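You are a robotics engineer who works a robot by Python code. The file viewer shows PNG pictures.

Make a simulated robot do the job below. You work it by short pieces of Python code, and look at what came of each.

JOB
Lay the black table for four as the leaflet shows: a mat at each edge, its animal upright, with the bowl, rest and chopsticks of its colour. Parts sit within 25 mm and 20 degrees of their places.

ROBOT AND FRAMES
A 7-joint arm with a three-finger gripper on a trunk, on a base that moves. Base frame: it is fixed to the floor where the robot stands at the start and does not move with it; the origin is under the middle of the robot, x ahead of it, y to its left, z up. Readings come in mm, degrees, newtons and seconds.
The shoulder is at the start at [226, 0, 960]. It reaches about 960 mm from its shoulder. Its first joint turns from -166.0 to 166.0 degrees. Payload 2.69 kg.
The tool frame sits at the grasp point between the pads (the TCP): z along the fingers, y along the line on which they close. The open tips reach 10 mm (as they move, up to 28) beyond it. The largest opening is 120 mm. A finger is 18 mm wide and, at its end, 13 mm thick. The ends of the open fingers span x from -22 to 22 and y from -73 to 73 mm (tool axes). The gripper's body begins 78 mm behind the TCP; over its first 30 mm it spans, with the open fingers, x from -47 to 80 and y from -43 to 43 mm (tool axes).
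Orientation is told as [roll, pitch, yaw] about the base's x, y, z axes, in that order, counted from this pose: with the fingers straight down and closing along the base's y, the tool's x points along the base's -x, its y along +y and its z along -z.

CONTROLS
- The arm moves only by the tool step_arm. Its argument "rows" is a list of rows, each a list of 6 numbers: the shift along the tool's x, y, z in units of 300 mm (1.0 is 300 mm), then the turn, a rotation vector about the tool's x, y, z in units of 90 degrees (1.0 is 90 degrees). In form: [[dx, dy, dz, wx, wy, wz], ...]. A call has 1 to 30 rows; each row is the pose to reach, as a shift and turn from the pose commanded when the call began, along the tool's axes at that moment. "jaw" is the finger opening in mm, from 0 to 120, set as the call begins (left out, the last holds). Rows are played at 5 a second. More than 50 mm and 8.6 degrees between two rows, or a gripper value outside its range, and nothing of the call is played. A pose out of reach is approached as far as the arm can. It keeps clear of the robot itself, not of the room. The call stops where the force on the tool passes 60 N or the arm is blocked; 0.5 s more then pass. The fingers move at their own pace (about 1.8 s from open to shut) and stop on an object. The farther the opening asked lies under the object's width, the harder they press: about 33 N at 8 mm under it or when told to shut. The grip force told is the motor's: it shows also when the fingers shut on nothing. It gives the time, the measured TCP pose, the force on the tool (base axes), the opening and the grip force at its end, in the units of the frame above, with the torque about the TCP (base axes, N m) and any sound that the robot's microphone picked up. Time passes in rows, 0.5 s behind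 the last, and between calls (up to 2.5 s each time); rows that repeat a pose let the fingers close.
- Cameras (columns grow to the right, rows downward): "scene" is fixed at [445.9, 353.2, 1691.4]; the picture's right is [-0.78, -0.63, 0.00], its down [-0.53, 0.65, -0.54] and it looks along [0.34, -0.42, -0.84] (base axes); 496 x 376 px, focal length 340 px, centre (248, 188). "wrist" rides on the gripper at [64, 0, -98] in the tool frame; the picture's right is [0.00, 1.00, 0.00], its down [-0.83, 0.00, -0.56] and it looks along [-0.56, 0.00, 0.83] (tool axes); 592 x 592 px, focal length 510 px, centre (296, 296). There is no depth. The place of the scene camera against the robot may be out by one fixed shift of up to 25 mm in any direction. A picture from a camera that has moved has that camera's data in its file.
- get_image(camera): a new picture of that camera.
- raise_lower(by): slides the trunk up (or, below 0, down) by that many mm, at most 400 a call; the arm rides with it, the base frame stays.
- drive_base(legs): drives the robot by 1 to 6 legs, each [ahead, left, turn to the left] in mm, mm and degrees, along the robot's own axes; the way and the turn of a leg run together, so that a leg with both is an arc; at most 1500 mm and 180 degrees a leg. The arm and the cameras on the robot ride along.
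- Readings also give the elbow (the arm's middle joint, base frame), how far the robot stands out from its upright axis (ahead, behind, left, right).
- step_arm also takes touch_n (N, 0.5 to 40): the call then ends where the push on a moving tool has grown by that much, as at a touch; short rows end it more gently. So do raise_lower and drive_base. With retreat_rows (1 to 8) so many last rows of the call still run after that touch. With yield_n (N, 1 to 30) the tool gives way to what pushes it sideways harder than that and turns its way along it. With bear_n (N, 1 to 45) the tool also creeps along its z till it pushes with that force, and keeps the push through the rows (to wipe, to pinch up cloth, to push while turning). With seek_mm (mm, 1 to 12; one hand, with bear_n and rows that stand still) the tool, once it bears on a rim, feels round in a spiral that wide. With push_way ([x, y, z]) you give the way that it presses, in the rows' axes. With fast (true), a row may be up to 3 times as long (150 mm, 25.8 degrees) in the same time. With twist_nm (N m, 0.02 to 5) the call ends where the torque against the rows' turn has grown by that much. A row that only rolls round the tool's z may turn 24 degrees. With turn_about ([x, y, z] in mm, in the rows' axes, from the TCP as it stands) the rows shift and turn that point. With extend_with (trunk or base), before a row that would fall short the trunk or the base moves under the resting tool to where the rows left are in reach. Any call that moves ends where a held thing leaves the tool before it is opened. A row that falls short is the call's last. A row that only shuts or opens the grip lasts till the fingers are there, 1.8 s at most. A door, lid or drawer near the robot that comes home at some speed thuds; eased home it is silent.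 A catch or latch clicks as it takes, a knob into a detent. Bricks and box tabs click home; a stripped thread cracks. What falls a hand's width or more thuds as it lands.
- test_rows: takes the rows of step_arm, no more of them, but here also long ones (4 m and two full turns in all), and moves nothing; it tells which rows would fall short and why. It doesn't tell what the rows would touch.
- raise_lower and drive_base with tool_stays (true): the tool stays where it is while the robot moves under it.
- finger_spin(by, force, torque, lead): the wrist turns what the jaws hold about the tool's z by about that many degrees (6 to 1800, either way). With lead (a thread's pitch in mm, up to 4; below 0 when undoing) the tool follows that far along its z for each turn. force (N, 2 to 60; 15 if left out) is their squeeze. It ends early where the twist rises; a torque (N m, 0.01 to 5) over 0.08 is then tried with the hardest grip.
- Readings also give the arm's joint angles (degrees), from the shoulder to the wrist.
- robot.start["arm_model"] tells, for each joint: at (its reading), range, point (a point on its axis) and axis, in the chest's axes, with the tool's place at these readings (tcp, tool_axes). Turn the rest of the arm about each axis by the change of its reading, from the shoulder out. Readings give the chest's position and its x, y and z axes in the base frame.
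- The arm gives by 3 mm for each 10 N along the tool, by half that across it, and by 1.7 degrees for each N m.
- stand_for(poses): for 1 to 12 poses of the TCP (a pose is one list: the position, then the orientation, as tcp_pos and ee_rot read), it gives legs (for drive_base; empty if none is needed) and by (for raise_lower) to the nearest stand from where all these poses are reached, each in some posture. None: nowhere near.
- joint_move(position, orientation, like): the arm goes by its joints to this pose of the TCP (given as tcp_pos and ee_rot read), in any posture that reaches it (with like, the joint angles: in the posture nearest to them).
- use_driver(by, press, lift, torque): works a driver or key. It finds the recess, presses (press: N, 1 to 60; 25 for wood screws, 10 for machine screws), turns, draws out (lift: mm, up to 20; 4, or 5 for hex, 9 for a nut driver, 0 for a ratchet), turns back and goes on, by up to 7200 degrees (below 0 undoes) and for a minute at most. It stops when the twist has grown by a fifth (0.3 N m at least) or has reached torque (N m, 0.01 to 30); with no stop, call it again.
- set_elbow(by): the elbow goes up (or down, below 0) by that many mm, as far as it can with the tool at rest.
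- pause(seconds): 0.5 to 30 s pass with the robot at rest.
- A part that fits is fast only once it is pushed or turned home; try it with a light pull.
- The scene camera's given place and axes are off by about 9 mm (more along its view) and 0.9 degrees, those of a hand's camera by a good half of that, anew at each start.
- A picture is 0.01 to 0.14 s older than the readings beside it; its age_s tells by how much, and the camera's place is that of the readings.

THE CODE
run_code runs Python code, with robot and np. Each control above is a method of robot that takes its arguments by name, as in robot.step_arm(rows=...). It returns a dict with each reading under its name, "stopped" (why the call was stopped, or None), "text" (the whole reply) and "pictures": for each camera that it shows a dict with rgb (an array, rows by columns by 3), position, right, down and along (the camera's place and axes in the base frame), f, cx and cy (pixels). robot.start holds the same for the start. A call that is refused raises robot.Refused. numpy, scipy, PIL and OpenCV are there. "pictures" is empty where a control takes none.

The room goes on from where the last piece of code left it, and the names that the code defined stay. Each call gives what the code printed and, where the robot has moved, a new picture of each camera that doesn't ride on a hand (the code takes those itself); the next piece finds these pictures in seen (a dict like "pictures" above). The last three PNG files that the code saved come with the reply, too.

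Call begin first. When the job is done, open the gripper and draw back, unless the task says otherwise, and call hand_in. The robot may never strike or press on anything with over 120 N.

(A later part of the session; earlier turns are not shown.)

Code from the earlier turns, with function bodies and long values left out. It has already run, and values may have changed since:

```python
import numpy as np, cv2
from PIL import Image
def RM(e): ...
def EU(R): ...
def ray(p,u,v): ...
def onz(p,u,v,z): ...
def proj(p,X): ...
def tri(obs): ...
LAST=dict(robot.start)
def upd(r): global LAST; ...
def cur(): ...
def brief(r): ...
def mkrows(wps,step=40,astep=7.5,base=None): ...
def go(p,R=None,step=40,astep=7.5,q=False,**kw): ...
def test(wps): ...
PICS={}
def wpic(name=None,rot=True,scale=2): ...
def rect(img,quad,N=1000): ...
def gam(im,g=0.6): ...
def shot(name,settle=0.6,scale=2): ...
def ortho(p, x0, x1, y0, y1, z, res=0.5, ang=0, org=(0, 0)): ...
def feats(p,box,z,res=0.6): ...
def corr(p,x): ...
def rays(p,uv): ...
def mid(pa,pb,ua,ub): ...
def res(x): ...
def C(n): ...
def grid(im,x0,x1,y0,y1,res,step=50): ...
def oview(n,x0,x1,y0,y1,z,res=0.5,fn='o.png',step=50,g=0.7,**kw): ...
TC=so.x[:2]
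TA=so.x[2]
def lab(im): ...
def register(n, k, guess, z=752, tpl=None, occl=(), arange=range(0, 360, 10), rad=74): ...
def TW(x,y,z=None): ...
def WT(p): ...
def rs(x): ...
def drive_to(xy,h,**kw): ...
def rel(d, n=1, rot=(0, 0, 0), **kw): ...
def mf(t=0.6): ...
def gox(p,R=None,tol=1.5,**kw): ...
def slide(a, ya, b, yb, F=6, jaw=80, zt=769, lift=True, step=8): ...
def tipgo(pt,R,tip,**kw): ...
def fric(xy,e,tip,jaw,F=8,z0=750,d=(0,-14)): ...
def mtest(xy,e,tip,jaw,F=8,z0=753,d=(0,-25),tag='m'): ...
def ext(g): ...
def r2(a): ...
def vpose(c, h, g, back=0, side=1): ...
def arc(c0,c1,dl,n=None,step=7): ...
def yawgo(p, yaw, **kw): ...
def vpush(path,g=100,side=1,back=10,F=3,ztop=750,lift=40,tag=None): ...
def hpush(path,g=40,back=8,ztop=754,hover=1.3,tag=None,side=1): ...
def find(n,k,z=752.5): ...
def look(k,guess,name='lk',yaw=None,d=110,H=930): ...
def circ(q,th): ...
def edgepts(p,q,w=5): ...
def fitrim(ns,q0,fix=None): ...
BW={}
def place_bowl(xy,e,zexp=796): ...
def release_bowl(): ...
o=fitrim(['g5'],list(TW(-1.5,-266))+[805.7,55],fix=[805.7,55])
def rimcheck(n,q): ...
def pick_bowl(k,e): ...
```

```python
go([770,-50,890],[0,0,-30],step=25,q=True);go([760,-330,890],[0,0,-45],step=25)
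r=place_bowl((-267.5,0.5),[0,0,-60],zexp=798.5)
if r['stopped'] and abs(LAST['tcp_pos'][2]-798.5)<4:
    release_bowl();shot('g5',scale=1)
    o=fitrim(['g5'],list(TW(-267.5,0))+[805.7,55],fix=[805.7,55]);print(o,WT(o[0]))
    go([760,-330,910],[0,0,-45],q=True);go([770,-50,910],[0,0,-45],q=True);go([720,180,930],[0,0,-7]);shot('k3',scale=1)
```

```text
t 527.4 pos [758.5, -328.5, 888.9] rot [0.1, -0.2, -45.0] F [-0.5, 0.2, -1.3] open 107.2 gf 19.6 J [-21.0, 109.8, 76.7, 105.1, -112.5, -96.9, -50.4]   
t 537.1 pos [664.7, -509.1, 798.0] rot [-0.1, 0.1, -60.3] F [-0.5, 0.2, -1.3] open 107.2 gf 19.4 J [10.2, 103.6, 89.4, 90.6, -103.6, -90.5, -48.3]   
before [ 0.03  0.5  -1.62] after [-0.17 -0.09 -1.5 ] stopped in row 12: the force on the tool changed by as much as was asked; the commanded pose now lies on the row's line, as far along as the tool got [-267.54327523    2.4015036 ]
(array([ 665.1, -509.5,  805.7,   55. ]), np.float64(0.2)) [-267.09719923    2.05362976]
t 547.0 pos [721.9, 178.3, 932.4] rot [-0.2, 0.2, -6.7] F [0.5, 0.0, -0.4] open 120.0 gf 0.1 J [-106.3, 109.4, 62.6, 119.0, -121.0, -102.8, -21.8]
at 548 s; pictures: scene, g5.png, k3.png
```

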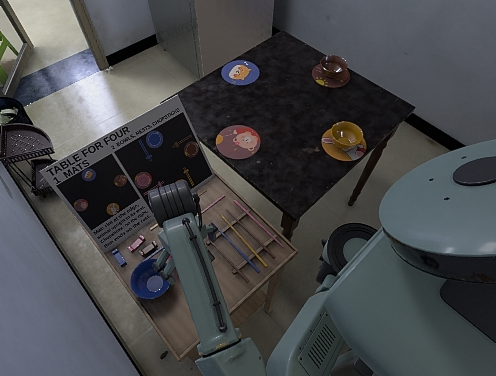

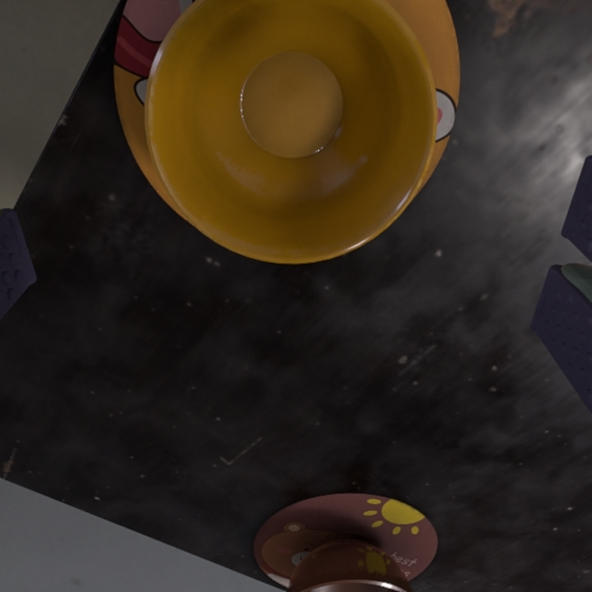

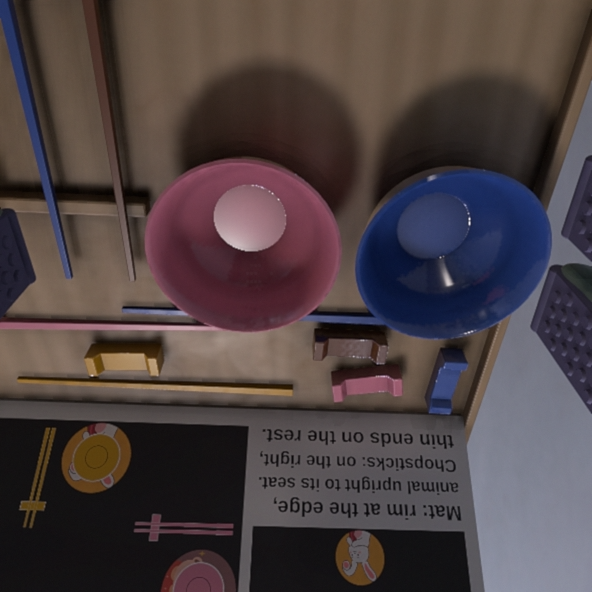

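```python
ok=pick_bowl('pink',[0,0,-80])
if ok:
    go([800,-220,890],[0,0,-60],step=25)
    r=place_bowl((-1,266),[0,0,-60],zexp=797.5)
    if r['stopped'] and abs(LAST['tcp_pos'][2]-797.5)<4:
        release_bowl();shot('g5',scale=1)
        o=fitrim(['g5'],list(TW(-1,266))+[805.7,55],fix=[805.7,55]);print(o,WT(o[0]))
        go([800,-220,910],[0,0,-60],q=True);go([720,200,930],[0,0,-7]);shot('k3',scale=1)
```

```text
(array([803. , 142. , 776.5,  55. ]), np.float64(0.39)) inliers 91
t 559.8 pos [803.3, 142.2, 769.4] rot [0.0, 0.1, -80.1] F [0.1, -0.5, 0.9] open 120.0 gf 0.0 J [-91.4, 96.5, 82.5, 120.9, -99.4, -93.2, 42.4]   
t 561.7 pos [803.4, 142.7, 768.4] rot [0.0, 0.1, -80.1] F [-0.8, 0.1, 0.5] open 120.0 gf 0.1 J [-91.4, 96.5, 82.5, 120.9, -99.4, -93.2, 42.4]   
t 563.5 pos [803.5, 142.7, 768.9] rot [0.2, 0.1, -80.1] F [0.0, 0.0, 0.9] open 106.7 gf 19.0 J [-91.5, 96.4, 82.4, 121.0, -99.3, -93.1, 42.3]   
t 566.9 pos [804.4, 142.2, 884.0] rot [0.1, 0.1, -80.1] F [-0.1, 1.1, -1.6] open 106.7 gf 19.9 J [-90.4, 104.6, 70.1, 114.2, -111.7, -101.4, 43.9]   
[-0.01 -0.24 -1.86] [-0.02, -0.01, -0.01]
t 571.0 pos [801.6, -220.9, 893.3] rot [0.1, -0.4, -59.8] F [0.1, 0.2, -1.4] open 106.7 gf 19.0 J [-39.6, 111.3, 74.5, 110.5, -115.2, -95.8, -22.9]   
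t 579.5 pos [961.3, -280.6, 797.9] rot [-0.3, -0.2, -59.8] F [0.9, -0.3, -1.4] open 106.7 gf 19.7 J [-20.9, 102.5, 90.1, 77.3, -102.5, -92.4, -4.5]   
before [-0.15  0.28 -1.74] after [ 0.45 -0.33 -1.49] stopped in row 12: the force on the tool changed by as much as was asked; the commanded pose now lies on the row's line, as far along as the tool got [ -1.23536841 265.58187667]
(array([ 960.8, -281.7,  805.7,   55. ]), np.float64(0.1)) [ -1.59655908 264.4288193 ]
t 588.4 pos [717.8, 198.8, 930.0] rot [-0.2, 0.0, -7.1] F [-0.7, -0.6, -0.1] open 120.0 gf 0.1 J [-107.1, 106.4, 61.4, 117.6, -119.0, -106.0, -19.3]
at 589 s; pictures: scene, g2.png, g5.png, k3.png
```

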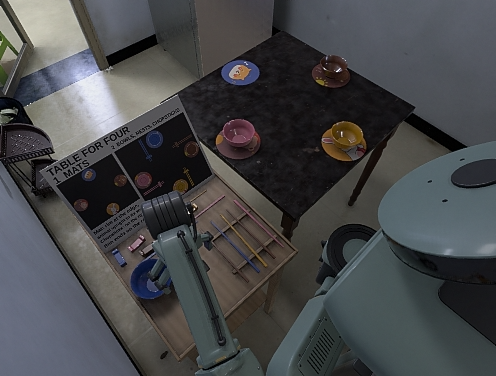

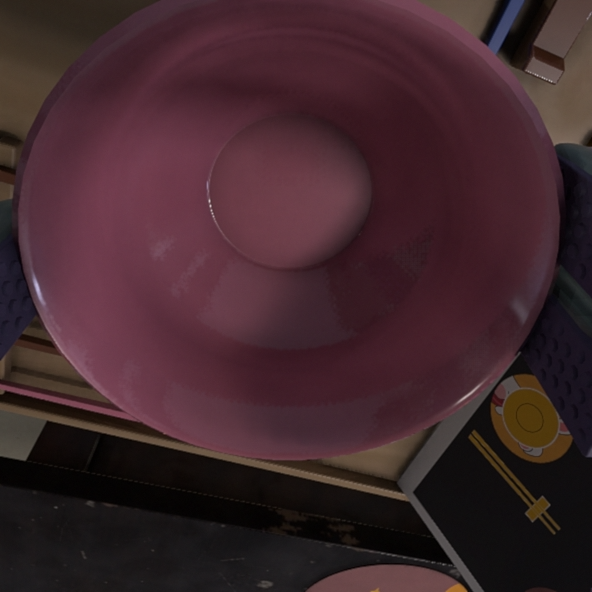

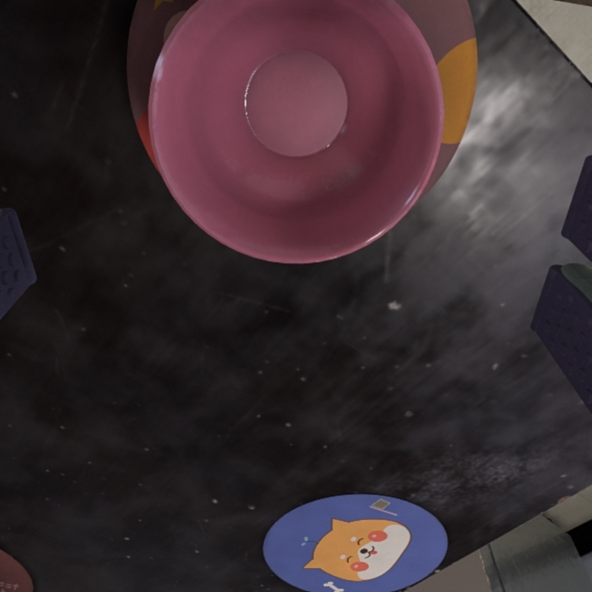

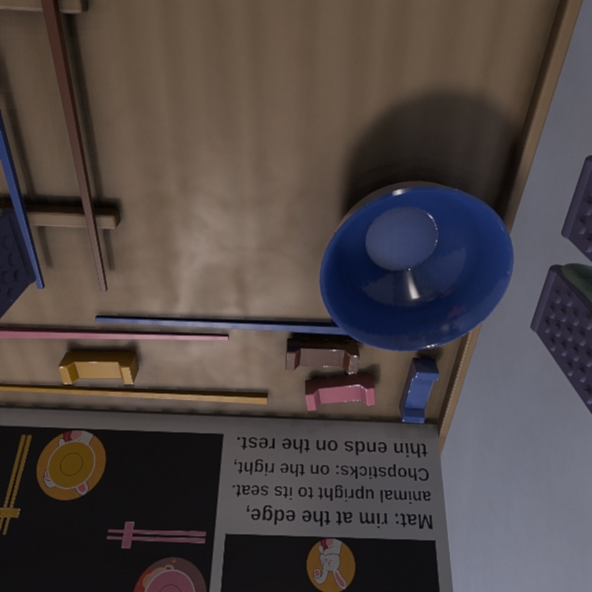

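```python
ok=pick_bowl('blue',[0,-11,-7])
if ok:
    go([780,-20,910],[0,-11,-7],step=25)
    drive_to(TW(-683,-10),TA)
    test([(TW(266,1,880),[0,-11,-7]),(TW(266,1,797),[0,-11,-7])])
```

```text
(array([821.2, 257.9, 776.5,  55. ]), np.float64(0.24)) inliers 83
t 599.8 pos [821.5, 258.0, 768.7] rot [0.2, -10.8, -7.4] F [-0.1, 0.0, -0.5] open 120.0 gf 0.0 J [-102.5, 91.6, 80.7, 113.3, -92.8, -87.2, -11.5]   
t 600.7 pos [821.4, 258.2, 768.5] rot [-0.2, -11.3, -7.3] F [0.4, -0.1, -0.8] open 120.0 gf 0.0 J [-102.7, 91.3, 80.6, 113.3, -92.9, -87.0, -11.3]   
t 602.7 pos [821.3, 258.2, 768.9] rot [-0.1, -11.3, -7.3] F [0.4, 0.5, 2.8] open 108.8 gf 32.2 J [-102.7, 91.3, 80.6, 113.3, -92.9, -87.0, -11.3]   
t 606.1 pos [821.1, 258.7, 882.0] rot [-0.1, -11.3, -7.2] F [0.4, -0.3, -2.3] open 108.8 gf 32.3 J [-100.6, 99.1, 69.5, 106.9, -103.3, -95.5, -10.2]   
[-0.04  0.03 -1.44] [0.01, 0.01, 0.03]
t 609.4 pos [781.1, -21.2, 910.5] rot [0.1, -10.9, -6.9] F [0.2, 0.1, -1.1] open 108.8 gf 31.8 J [-80.2, 111.2, 61.3, 128.4, -115.3, -91.3, -56.0]   
t 613.4 pos [837.8, -490.3, 909.5] rot [0.0, -10.9, -6.6] F [-0.2, 0.2, -0.5] open 108.8 gf 31.6 J [-80.3, 111.1, 61.4, 128.4, -115.2, -91.2, -55.9]   
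base [257.3, -460.6, -7.5] table frame [-6.778e+02  5.000e-01] out [610.0, 306.0, 393.0, 306.0]
every row is in reach
at 613 s; pictures: scene, g0.png, g2.png
```

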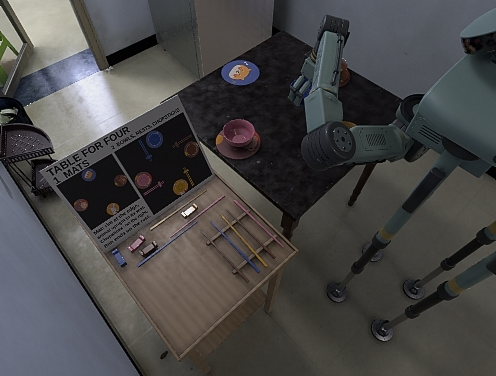

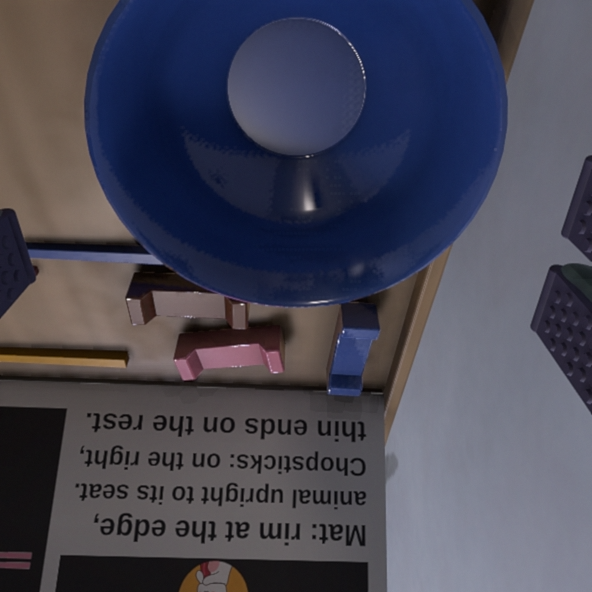

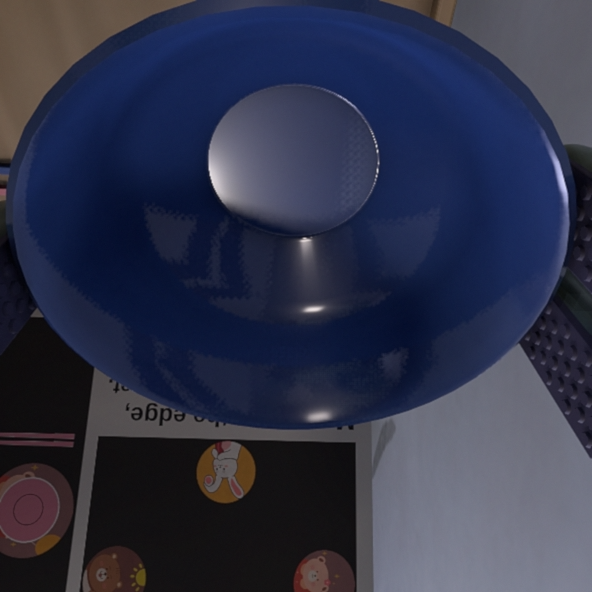

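```python
r=place_bowl((265.5,1),[0,-11.2,-7],zexp=797.5)
if r['stopped'] and abs(LAST['tcp_pos'][2]-797.5)<4:
    release_bowl();shot('g5',scale=1)
    o=fitrim(['g5'],list(TW(266,1))+[805.7,55],fix=[805.7,55]);print(o,WT(o[0]))
    go(TW(-150,0,930),[0,0,-7],q=True)
    drive_to([200,0],-7)
    go([860,200,880],[0,0,-7]);shot('r1')
    go([910,110,860],[0,0,50]);shot('r2')
```

```text
t 624.8 pos [1195.1, -576.4, 796.7] rot [0.0, -11.1, -7.2] F [0.1, 1.1, 0.2] open 108.8 gf 32.1 J [-26.0, 99.1, 89.9, 51.0, -92.2, -85.6, -25.5]   
before [-0.05  0.43 -1.4 ] after [-0.72  0.94 -0.01] stopped in row 14: the force on the tool changed by as much as was asked; the commanded pose now lies on the row's line, as far along as the tool got [267.10672012   0.71850902]
(array([1193. , -577. ,  805.7,   55. ]), np.float64(0.18)) [ 2.65096253e+02 -1.34734033e-01]
t 636.0 pos [722.5, -66.6, 932.2] rot [0.3, 0.0, -6.2] F [1.0, -0.2, 0.6] open 120.0 gf 0.2 J [-71.5, 110.7, 56.8, 126.9, -126.9, -101.6, -66.1]   
base [194.6, -4.8, -7.2] table frame [-796.   445.2] out [577.0, 306.0, 371.0, 306.0]
t 638.0 pos [857.7, 199.2, 879.3] rot [-0.2, 0.3, -6.8] F [0.2, 0.0, 0.6] open 120.0 gf 0.1 J [-85.9, 105.3, 76.3, 97.6, -107.7, -101.2, -15.3]   
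t 640.6 pos [910.5, 110.4, 861.7] rot [-0.1, 0.0, 49.6] F [-0.5, 0.3, 0.1] open 120.0 gf 0.0 J [-73.9, 111.1, 84.5, 95.8, -111.6, -92.9, -80.0]
at 641 s; pictures: scene, g5.png, r1.png, r2.png
```

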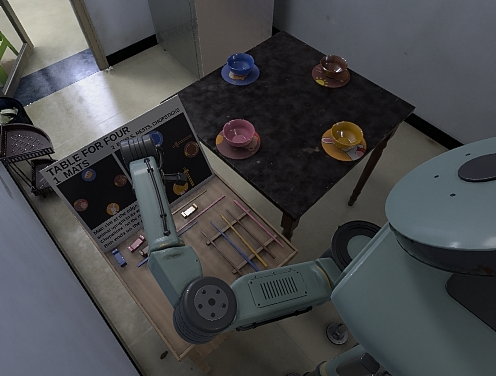

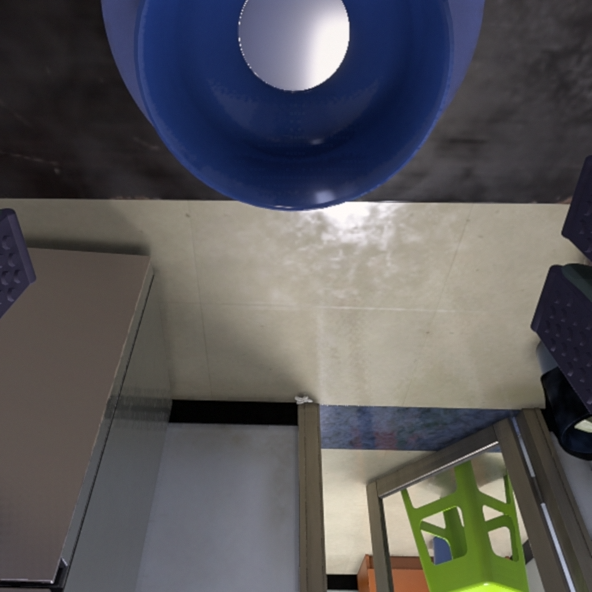

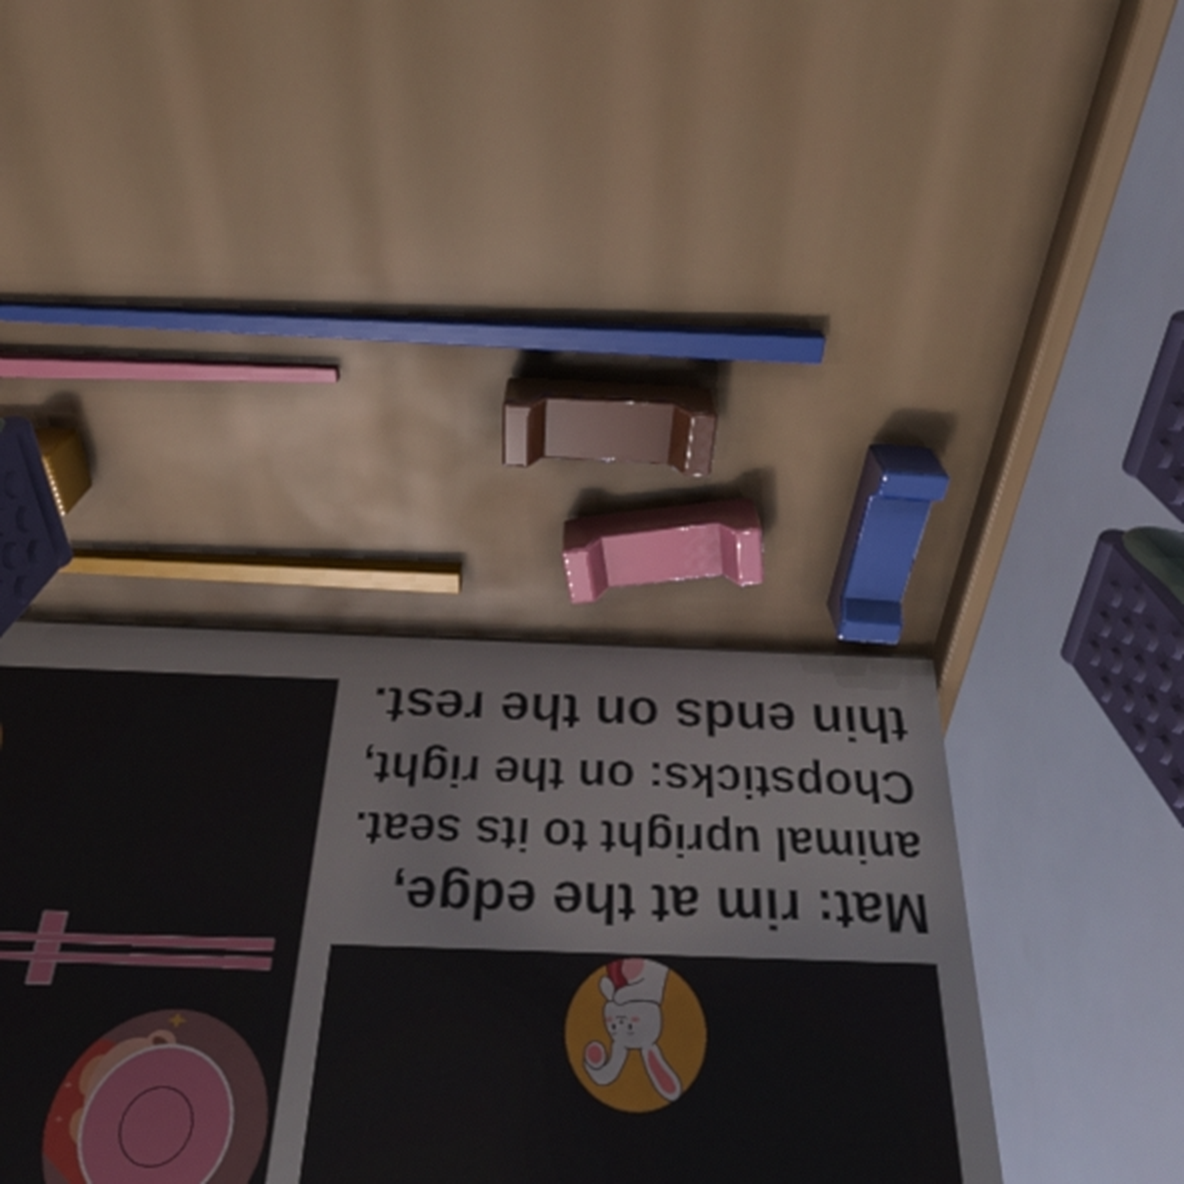

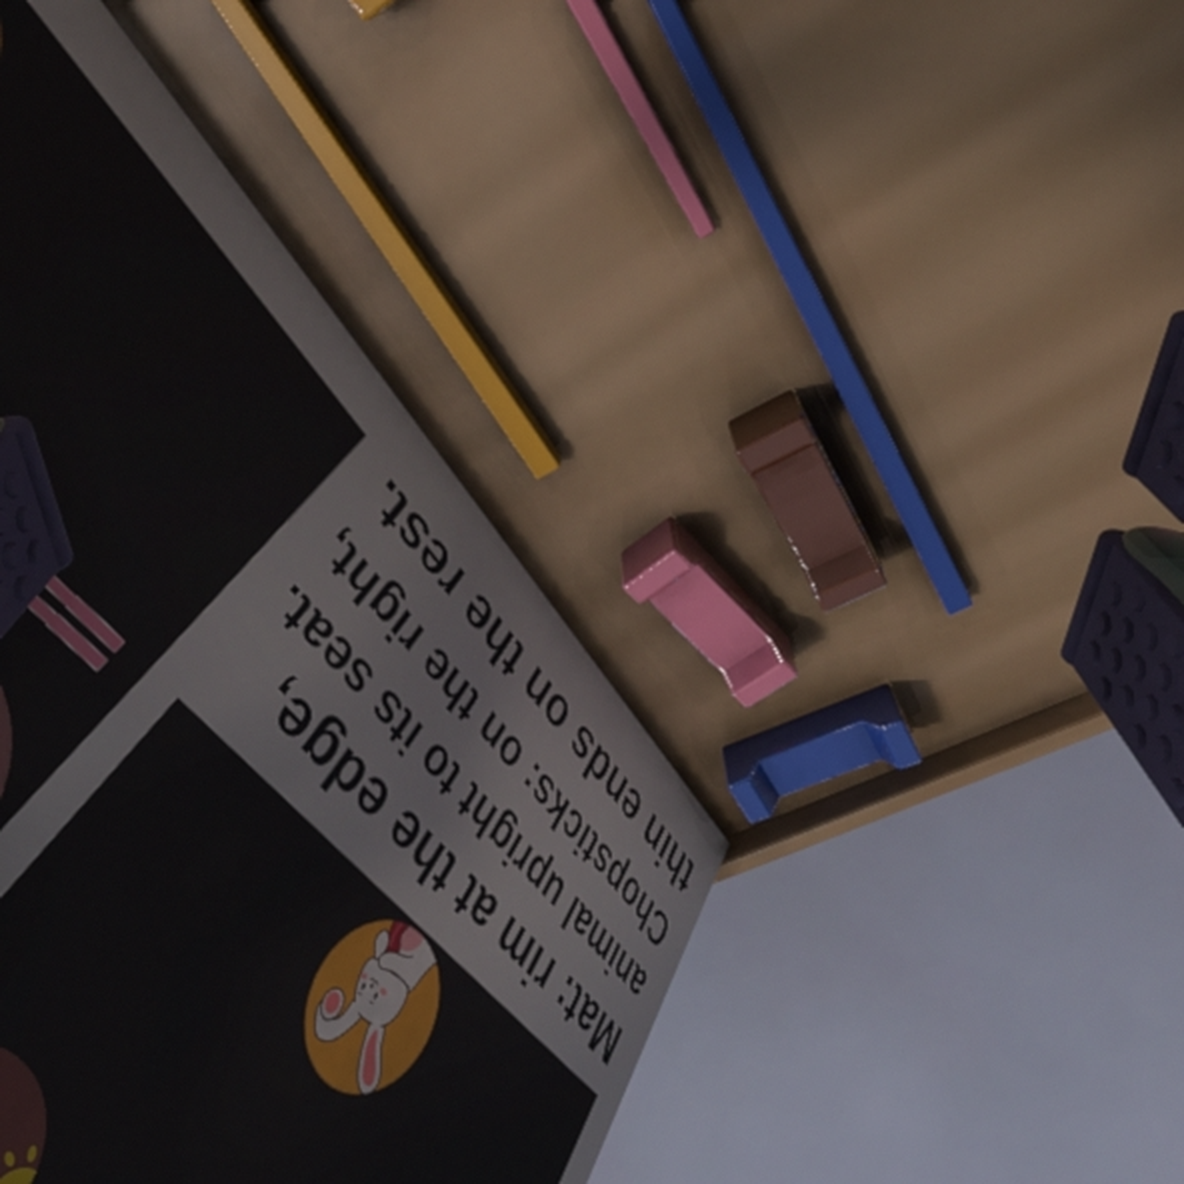

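```python
def T2(a,b,na='r1',nb='r2'): return tri([(C(na),a[0]/2,a[1]/2),(C(nb),b[0]/2,b[1]/2)])
print('brown',T2((711,474),(822,609)),T2((715,415),(886,583)))
print('brown saddle',T2((674,404),(866,541)),T2((545,399),(815,444)))
print('pink',T2((761,583),(748,705)),T2((761,527),(795,677)),T2((572,603),(624,585)))
print('blue end',T2((823,363),(951,614)),T2((823,338),(971,604)))
print('pink thin',T2((338,381),(702,238)))
print('yel thick',T2((460,593),(540,478)))
print('leaflet',T2((339,679),(366,435)),T2((330,945),(178,698)),T2((936,965),(596,1095)),T2((934,660),(728,843)))
ims=[oview(n,860,1030,140,330,741,0.25,fn=None,step=20) for n in ('r1','r2')]
Image.fromarray(np.hstack(ims)).save('o.png')
```

```text
brown (array([925.2, 225.1, 736.5]), [[-0.3, -0.5], [-0.2, 0.5]]) (array([907.4, 226.6, 739.5]), [[-0.2, -0.4], [-0.2, 0.4]])
brown saddle (array([905.9, 216.8, 733.3]), [[-0.4, -0.8], [-0.4, 0.8]]) (array([900.7, 184.6, 734.6]), [[-0.3, -0.5], [-0.3, 0.5]])
pink (array([957.9, 237. , 740.1]), [[-0.4, -0.8], [-0.3, 0.8]]) (array([942.2, 237.9, 738.3]), [[0.3, 0.6], [0.2, -0.6]]) (array([959.8, 184.5, 739.1]), [[-0.3, -0.6], [-0.3, 0.7]])
blue end (array([900.9, 255.2, 728.2]), [[-0.5, -0.9], [-0.4, 0.9]]) (array([894.7, 255.2, 728.4]), [[-0.1, -0.2], [-0.1, 0.2]])
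pink thin (array([893.9, 130.9, 725. ]), [[-0.5, -0.7], [-0.4, 1.0]])
yel thick (array([960.1, 151.5, 728.2]), [[-0.3, -0.6], [-0.3, 0.7]])
leaflet (array([980. , 113. , 738.7]), [[-0.1, -0.2], [-0.1, 0.2]]) (array([1017.9,  115.2,  803.7]), [[0.1, 0.2], [0.1, -0.3]]) (array([1042.8,  273.6,  803.8]), [[0.1, 0.3], [0.1, -0.3]]) (array([1001.4,  291.3,  726.1]), [[-0.1, -0.1], [-0.1, 0.1]])
at 641 s; pictures: o.png
```

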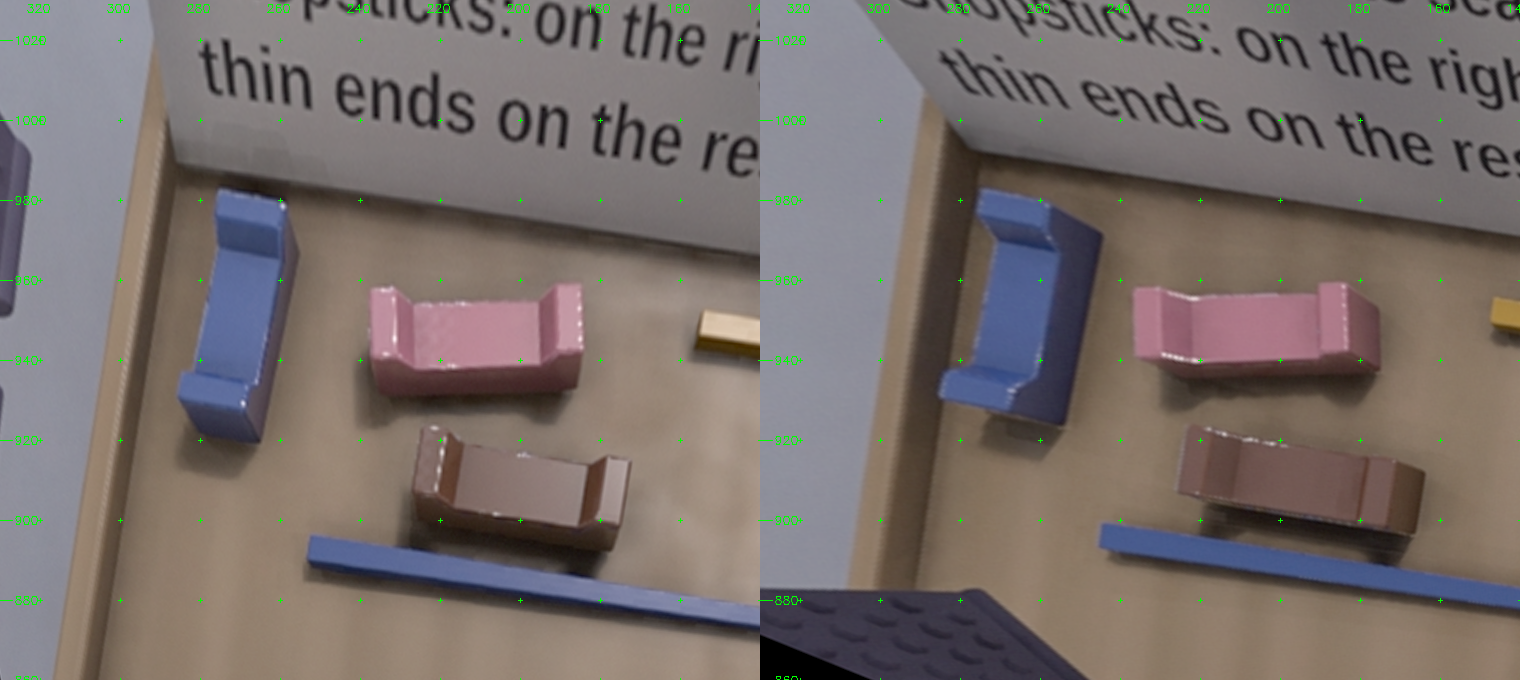

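```python
def touchz(xy,g,z0,e=(0,0,-7)):
    go([xy[0],xy[1],z0+ext(g)+50],e,q=True,jaw=g);gox([xy[0],xy[1],z0+ext(g)+9],e)
    r=rel([0,0,-16],16,touch_n=2.5);f=mf();z=LAST['tcp_pos'][2]-ext(g)
    rel([0,0,-1]);f2=mf();z2=LAST['tcp_pos'][2]-ext(g);print('floor',round(z,1),f,round(z2,1),f2,bool(r['stopped']))
    rel([0,0,8],2);rel([0,0,40],2);return z2
go([850,200,860],[0,0,0],q=True)
ZF=touchz((845,220),20,722)
go([930,211,810],[0,0,1],q=True,jaw=64);gox([950,211,785],[0,0,1],tol=1);shot('r3')
oview('r3',880,1010,150,310,739.5,0.15,step=10)
```

```text
floor 722.9 [-0.24 -0.31  0.33] 722.9 [ 0.1  -0.17  2.42] True
at 655 s; pictures: scene, r3.png, o.png
```

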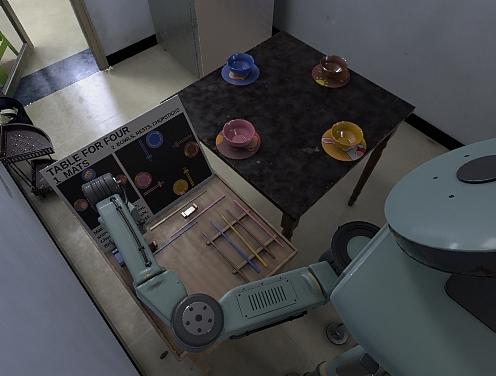

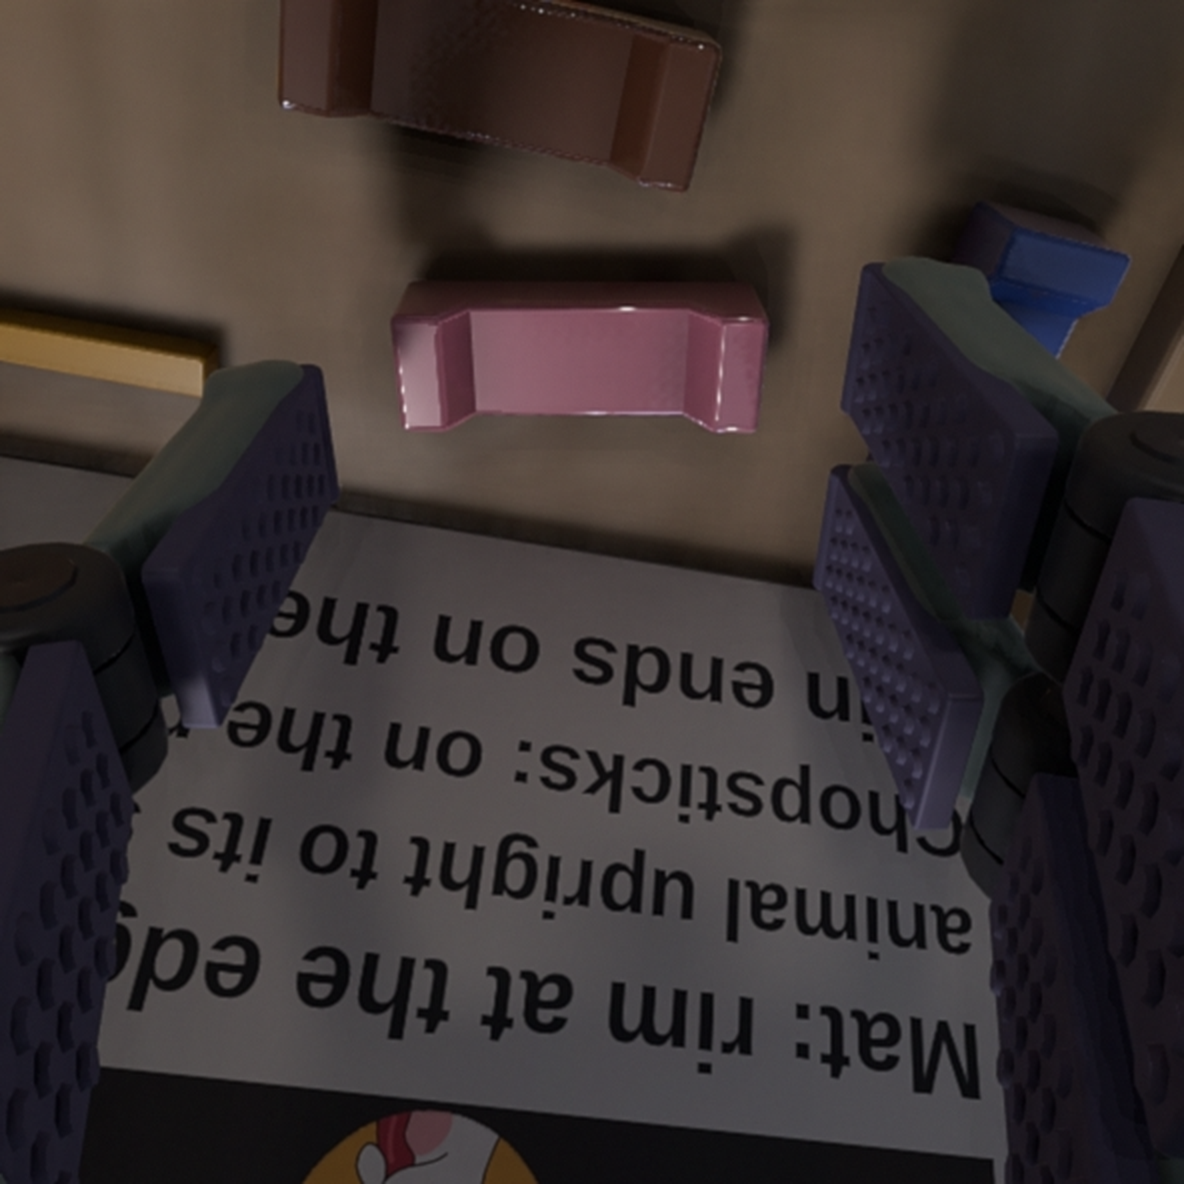

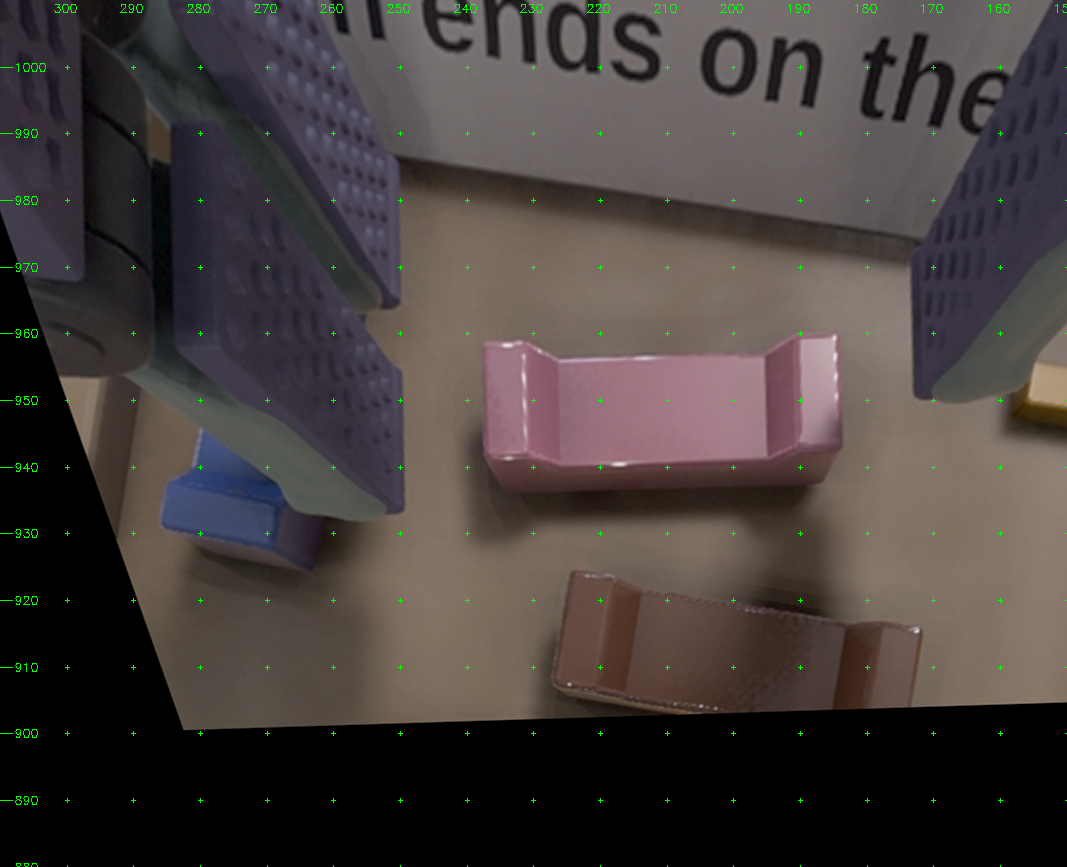

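```python
def pick_rest(x,y,yaw,zt=727,g=62):
    e=[0,0,yaw];z=zt+22.8
    gox([x,y,z+24],e,tol=0.8,jaw=g)
    r=go([x,y,z],e,step=2.5,touch_n=2.5,q=True)
    if r['stopped']: return False
    gox([x,y,z],e,tol=1.2);brief(LAST);a=wpic()['rgb']
    r=rel([0,0,0],5,jaw=49);brief(r)
    if r['finger_force']<5: print('NO GRIP');return False
    rel([0,0,20],5);rel([-15,0,50],4);brief(LAST);b=wpic()['rgb']
    Image.fromarray(gam(np.hstack([a,b]),0.8)).save('pk.png');return True
ok=pick_rest(950.3,210.7,1.3)
```

```text
t 661.3 pos [952.2, 211.6, 749.4] rot [0.0, 0.2, 1.3] F [0.0, -0.5, -0.1] open 61.5 gf 0.1 J [-73.2, 95.3, 88.4, 83.2, -95.1, -92.3, -18.3]   
t 662.9 pos [952.2, 211.6, 749.4] rot [0.0, 0.0, 1.7] F [-0.4, 0.1, 0.3] open 54.3 gf 16.0 J [-73.2, 95.2, 88.4, 83.2, -95.1, -92.3, -18.8]   
t 665.4 pos [936.3, 210.3, 818.4] rot [0.0, 0.0, 1.7] F [0.6, 0.1, -0.1] open 54.3 gf 16.0 J [-74.9, 101.4, 84.2, 84.0, -100.9, -96.9, -18.9]
at 665 s; pictures: scene, pk.png
```

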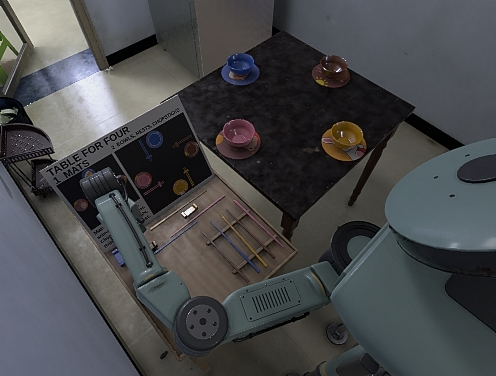

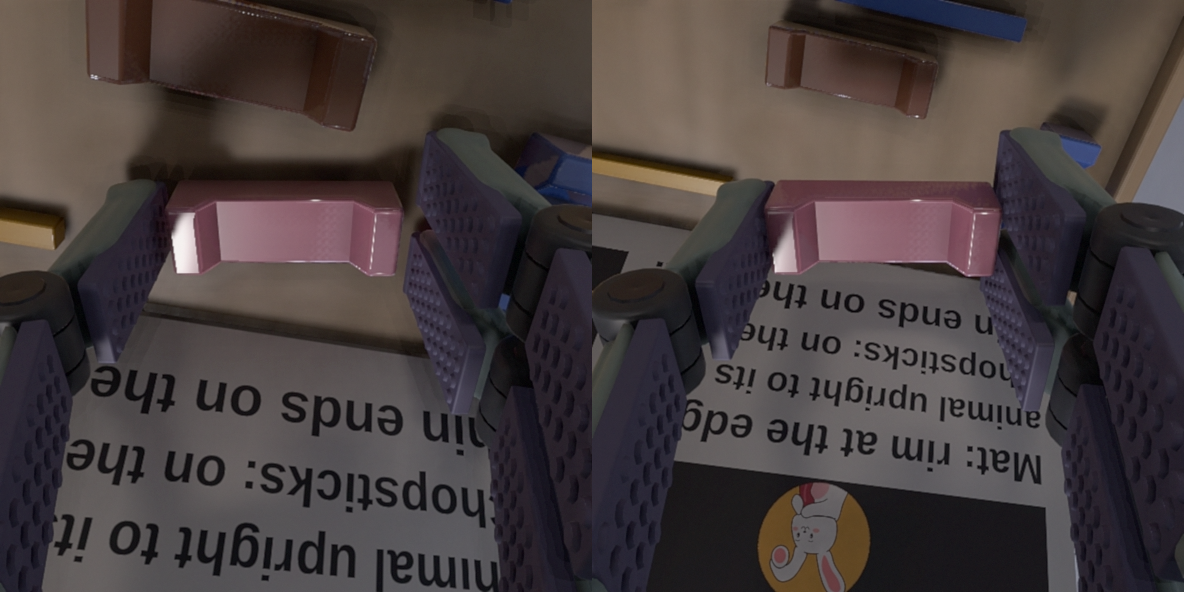

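```python
REST=dict(yellow=(-157.5,-120),blue=(157.5,120),pink=(-120,157.5),brown=(120,-157.5))
def place_rest(k,yaw,zexp,pitch=0):
    P=TW(*REST[k]);e=[0,pitch,TA+yaw]
    yawgo(np.array([P[0],P[1],870]),TA+yaw,step=30);gox([P[0],P[1],zexp+10],e,tol=1,step=15)
    r=rel([0,0,-15],15,touch_n=2.5);f=mf();brief(LAST);print(f,bool(r['stopped']),WT(LAST['tcp_pos']))
    if not r['stopped'] or abs(LAST['tcp_pos'][2]-zexp)>4: print('ODD');return False
    rel([0,0,0],4,jaw=68);rel([0,0,25],5);rel([0,0,70],3);shot('pl',scale=1);PICS['rest_'+k]=PICS['pl']
    x,y=REST[k];oview('pl',x-50,x+50,y-50,y+50,767,0.2,step=10,ang=TA,org=TC)
    return True
go([840,100,880],[0,0,-20],q=True);go([800,-250,880],[0,0,-80],q=True)
place_rest('pink',-90,777)
```

```text
t 678.3 pos [829.9, -373.6, 775.6] rot [0.2, 0.0, -97.1] F [0.2, 0.2, -0.6] open 54.3 gf 15.7 J [-14.9, 100.1, 87.9, 94.7, -100.1, -91.2, 10.1]   
[0.15 0.   0.55] True [-120.22562662  157.15550325]
at 683 s; pictures: scene, pl.png, o.png
```

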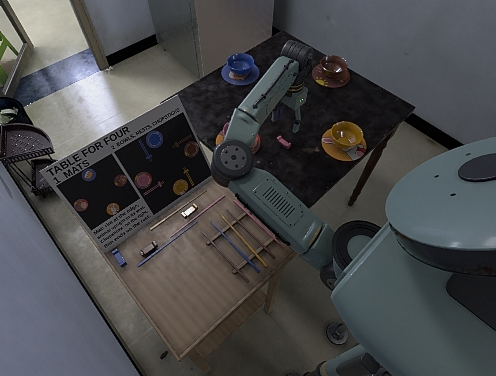

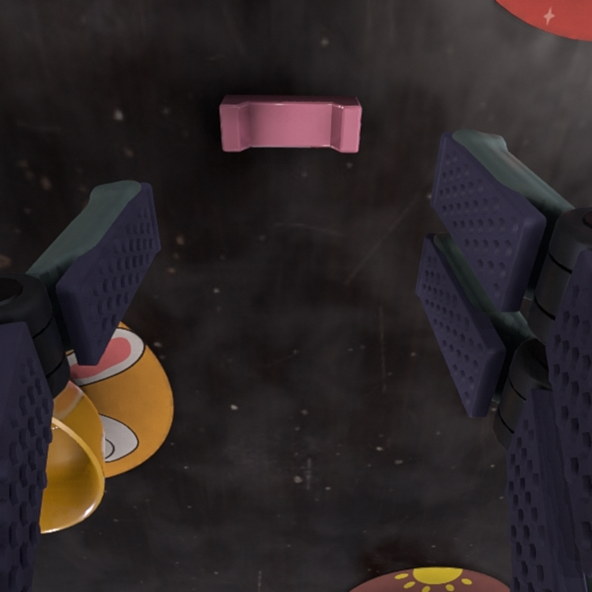

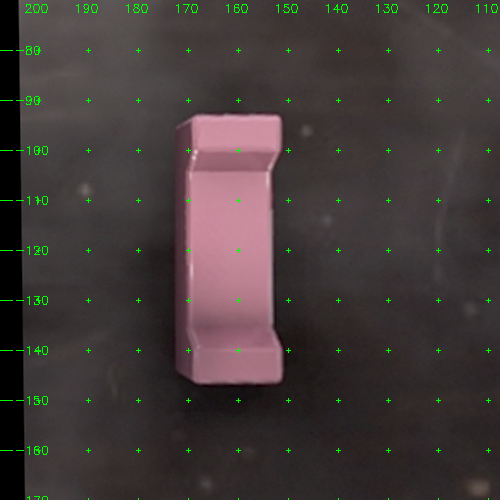

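```python
go([800,-250,880],[0,0,-80],q=True);go([840,100,870],[0,0,-20],q=True)
gox([900,225,815],[0,0,-10],jaw=100);shot('r3')
oview('r3',880,1010,150,310,739.5,0.15,step=10)
```

```text
at 689 s; pictures: scene, r3.png, o.png
```

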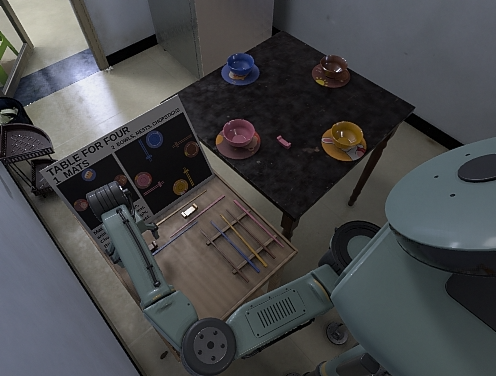

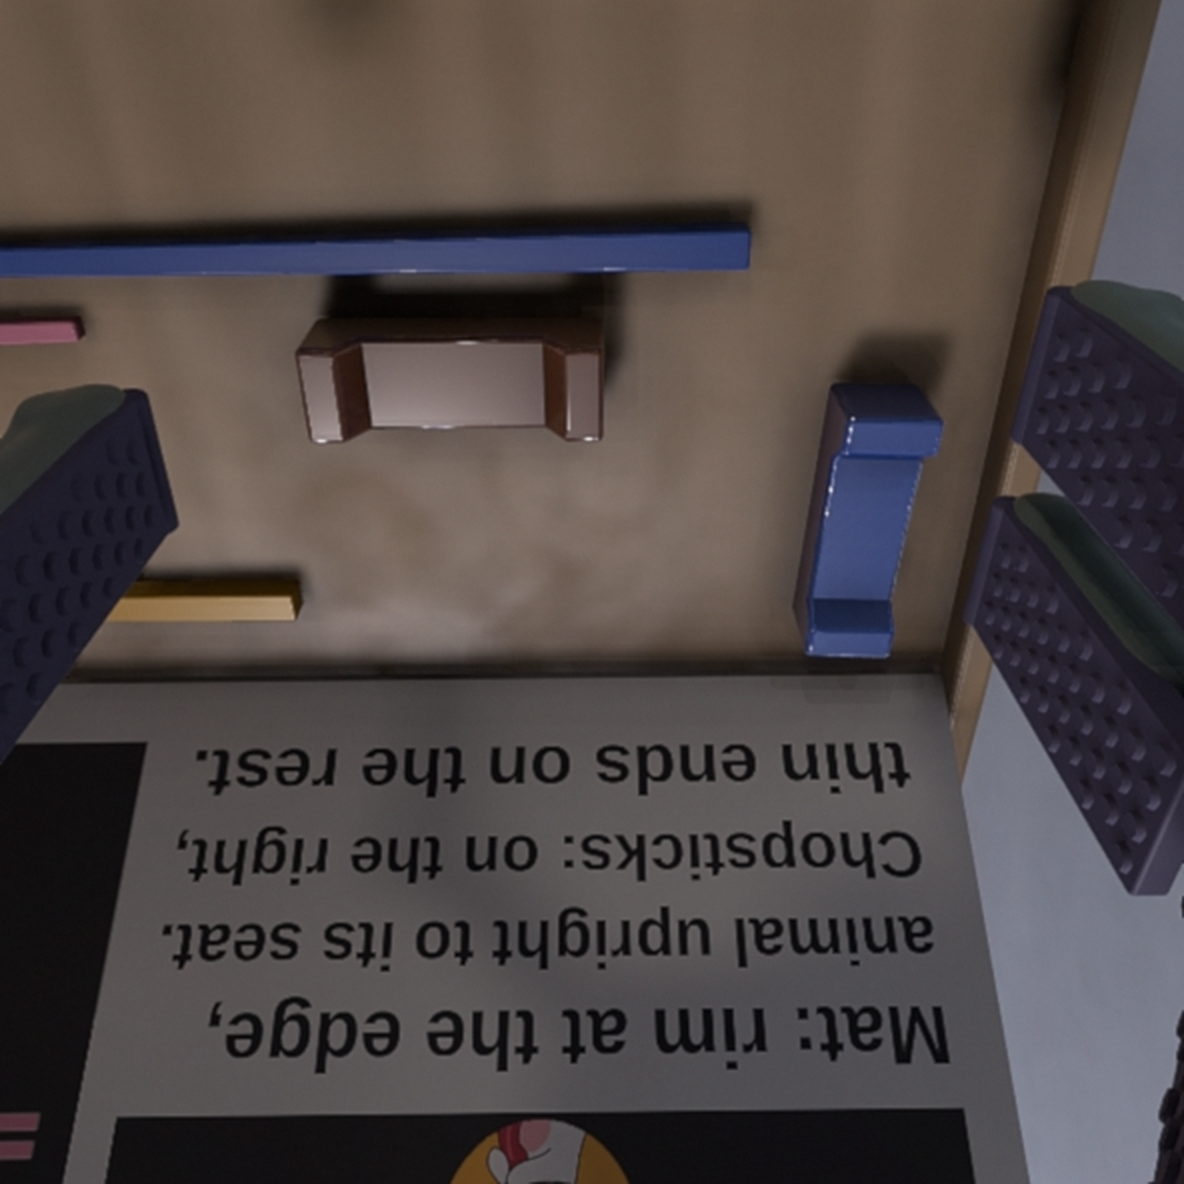

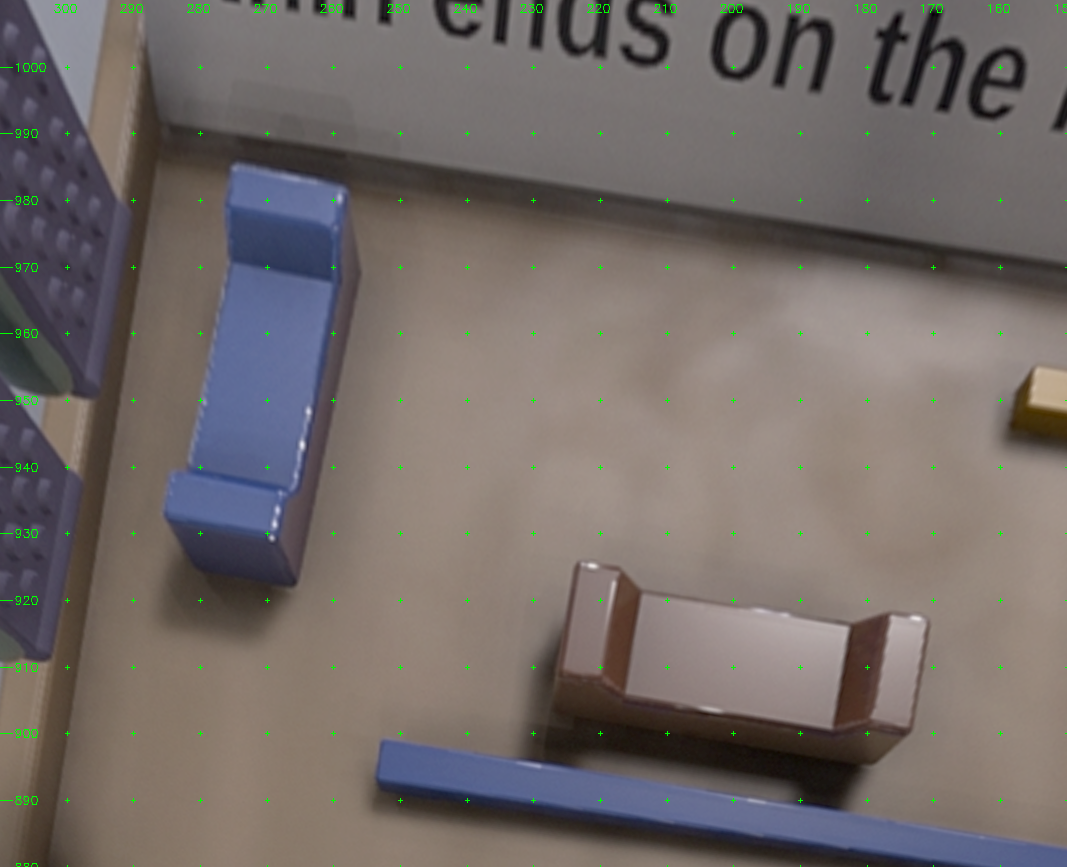

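```python
ok=pick_rest(913.5,198.3,-9.2,zt=731.5)
if ok:
    zp=749.4+4.9
    go([800,0,880],[0,0,-20],q=True)
    drive_to(TW(-685,-20),TA)
    place_rest('brown',-90,781)
```

```text
t 695.0 pos [914.2, 198.5, 754.7] rot [-0.1, -0.1, -9.3] F [0.3, -0.4, -0.8] open 62.4 gf 0.0 J [-78.5, 94.5, 86.1, 93.1, -94.8, -93.4, -12.5]   
t 696.6 pos [914.2, 198.5, 754.9] rot [0.1, 0.2, -9.3] F [-0.5, 1.2, 0.4] open 54.2 gf 19.5 J [-78.3, 94.7, 86.3, 93.0, -94.7, -93.7, -12.6]   
t 699.3 pos [897.9, 197.1, 826.1] rot [0.1, 0.2, -9.3] F [-0.1, 0.3, -0.8] open 54.2 gf 19.2 J [-80.0, 100.6, 80.8, 93.4, -101.0, -98.6, -12.6]   
t 705.3 pos [854.6, -470.9, 880.7] rot [-0.2, -0.3, -19.7] F [0.2, 1.1, -0.3] open 54.2 gf 18.9 J [-76.1, 106.5, 69.3, 120.0, -114.9, -98.3, -36.0]   
base [246.8, -476.0, -7.1] table frame [-686.3  -16. ] out [648.0, 306.0, 397.0, 306.0]
t 714.8 pos [1029.8, -713.6, 780.3] rot [0.1, 0.2, -97.1] F [0.3, -0.7, 0.1] open 54.2 gf 19.2 J [-26.1, 97.0, 85.7, 79.9, -95.9, -95.5, 35.9]   
[ 0.13 -0.22  0.11] True [ 119.89850739 -155.7349093 ]
at 719 s; pictures: scene, pk.png, pl.png, o.png
```

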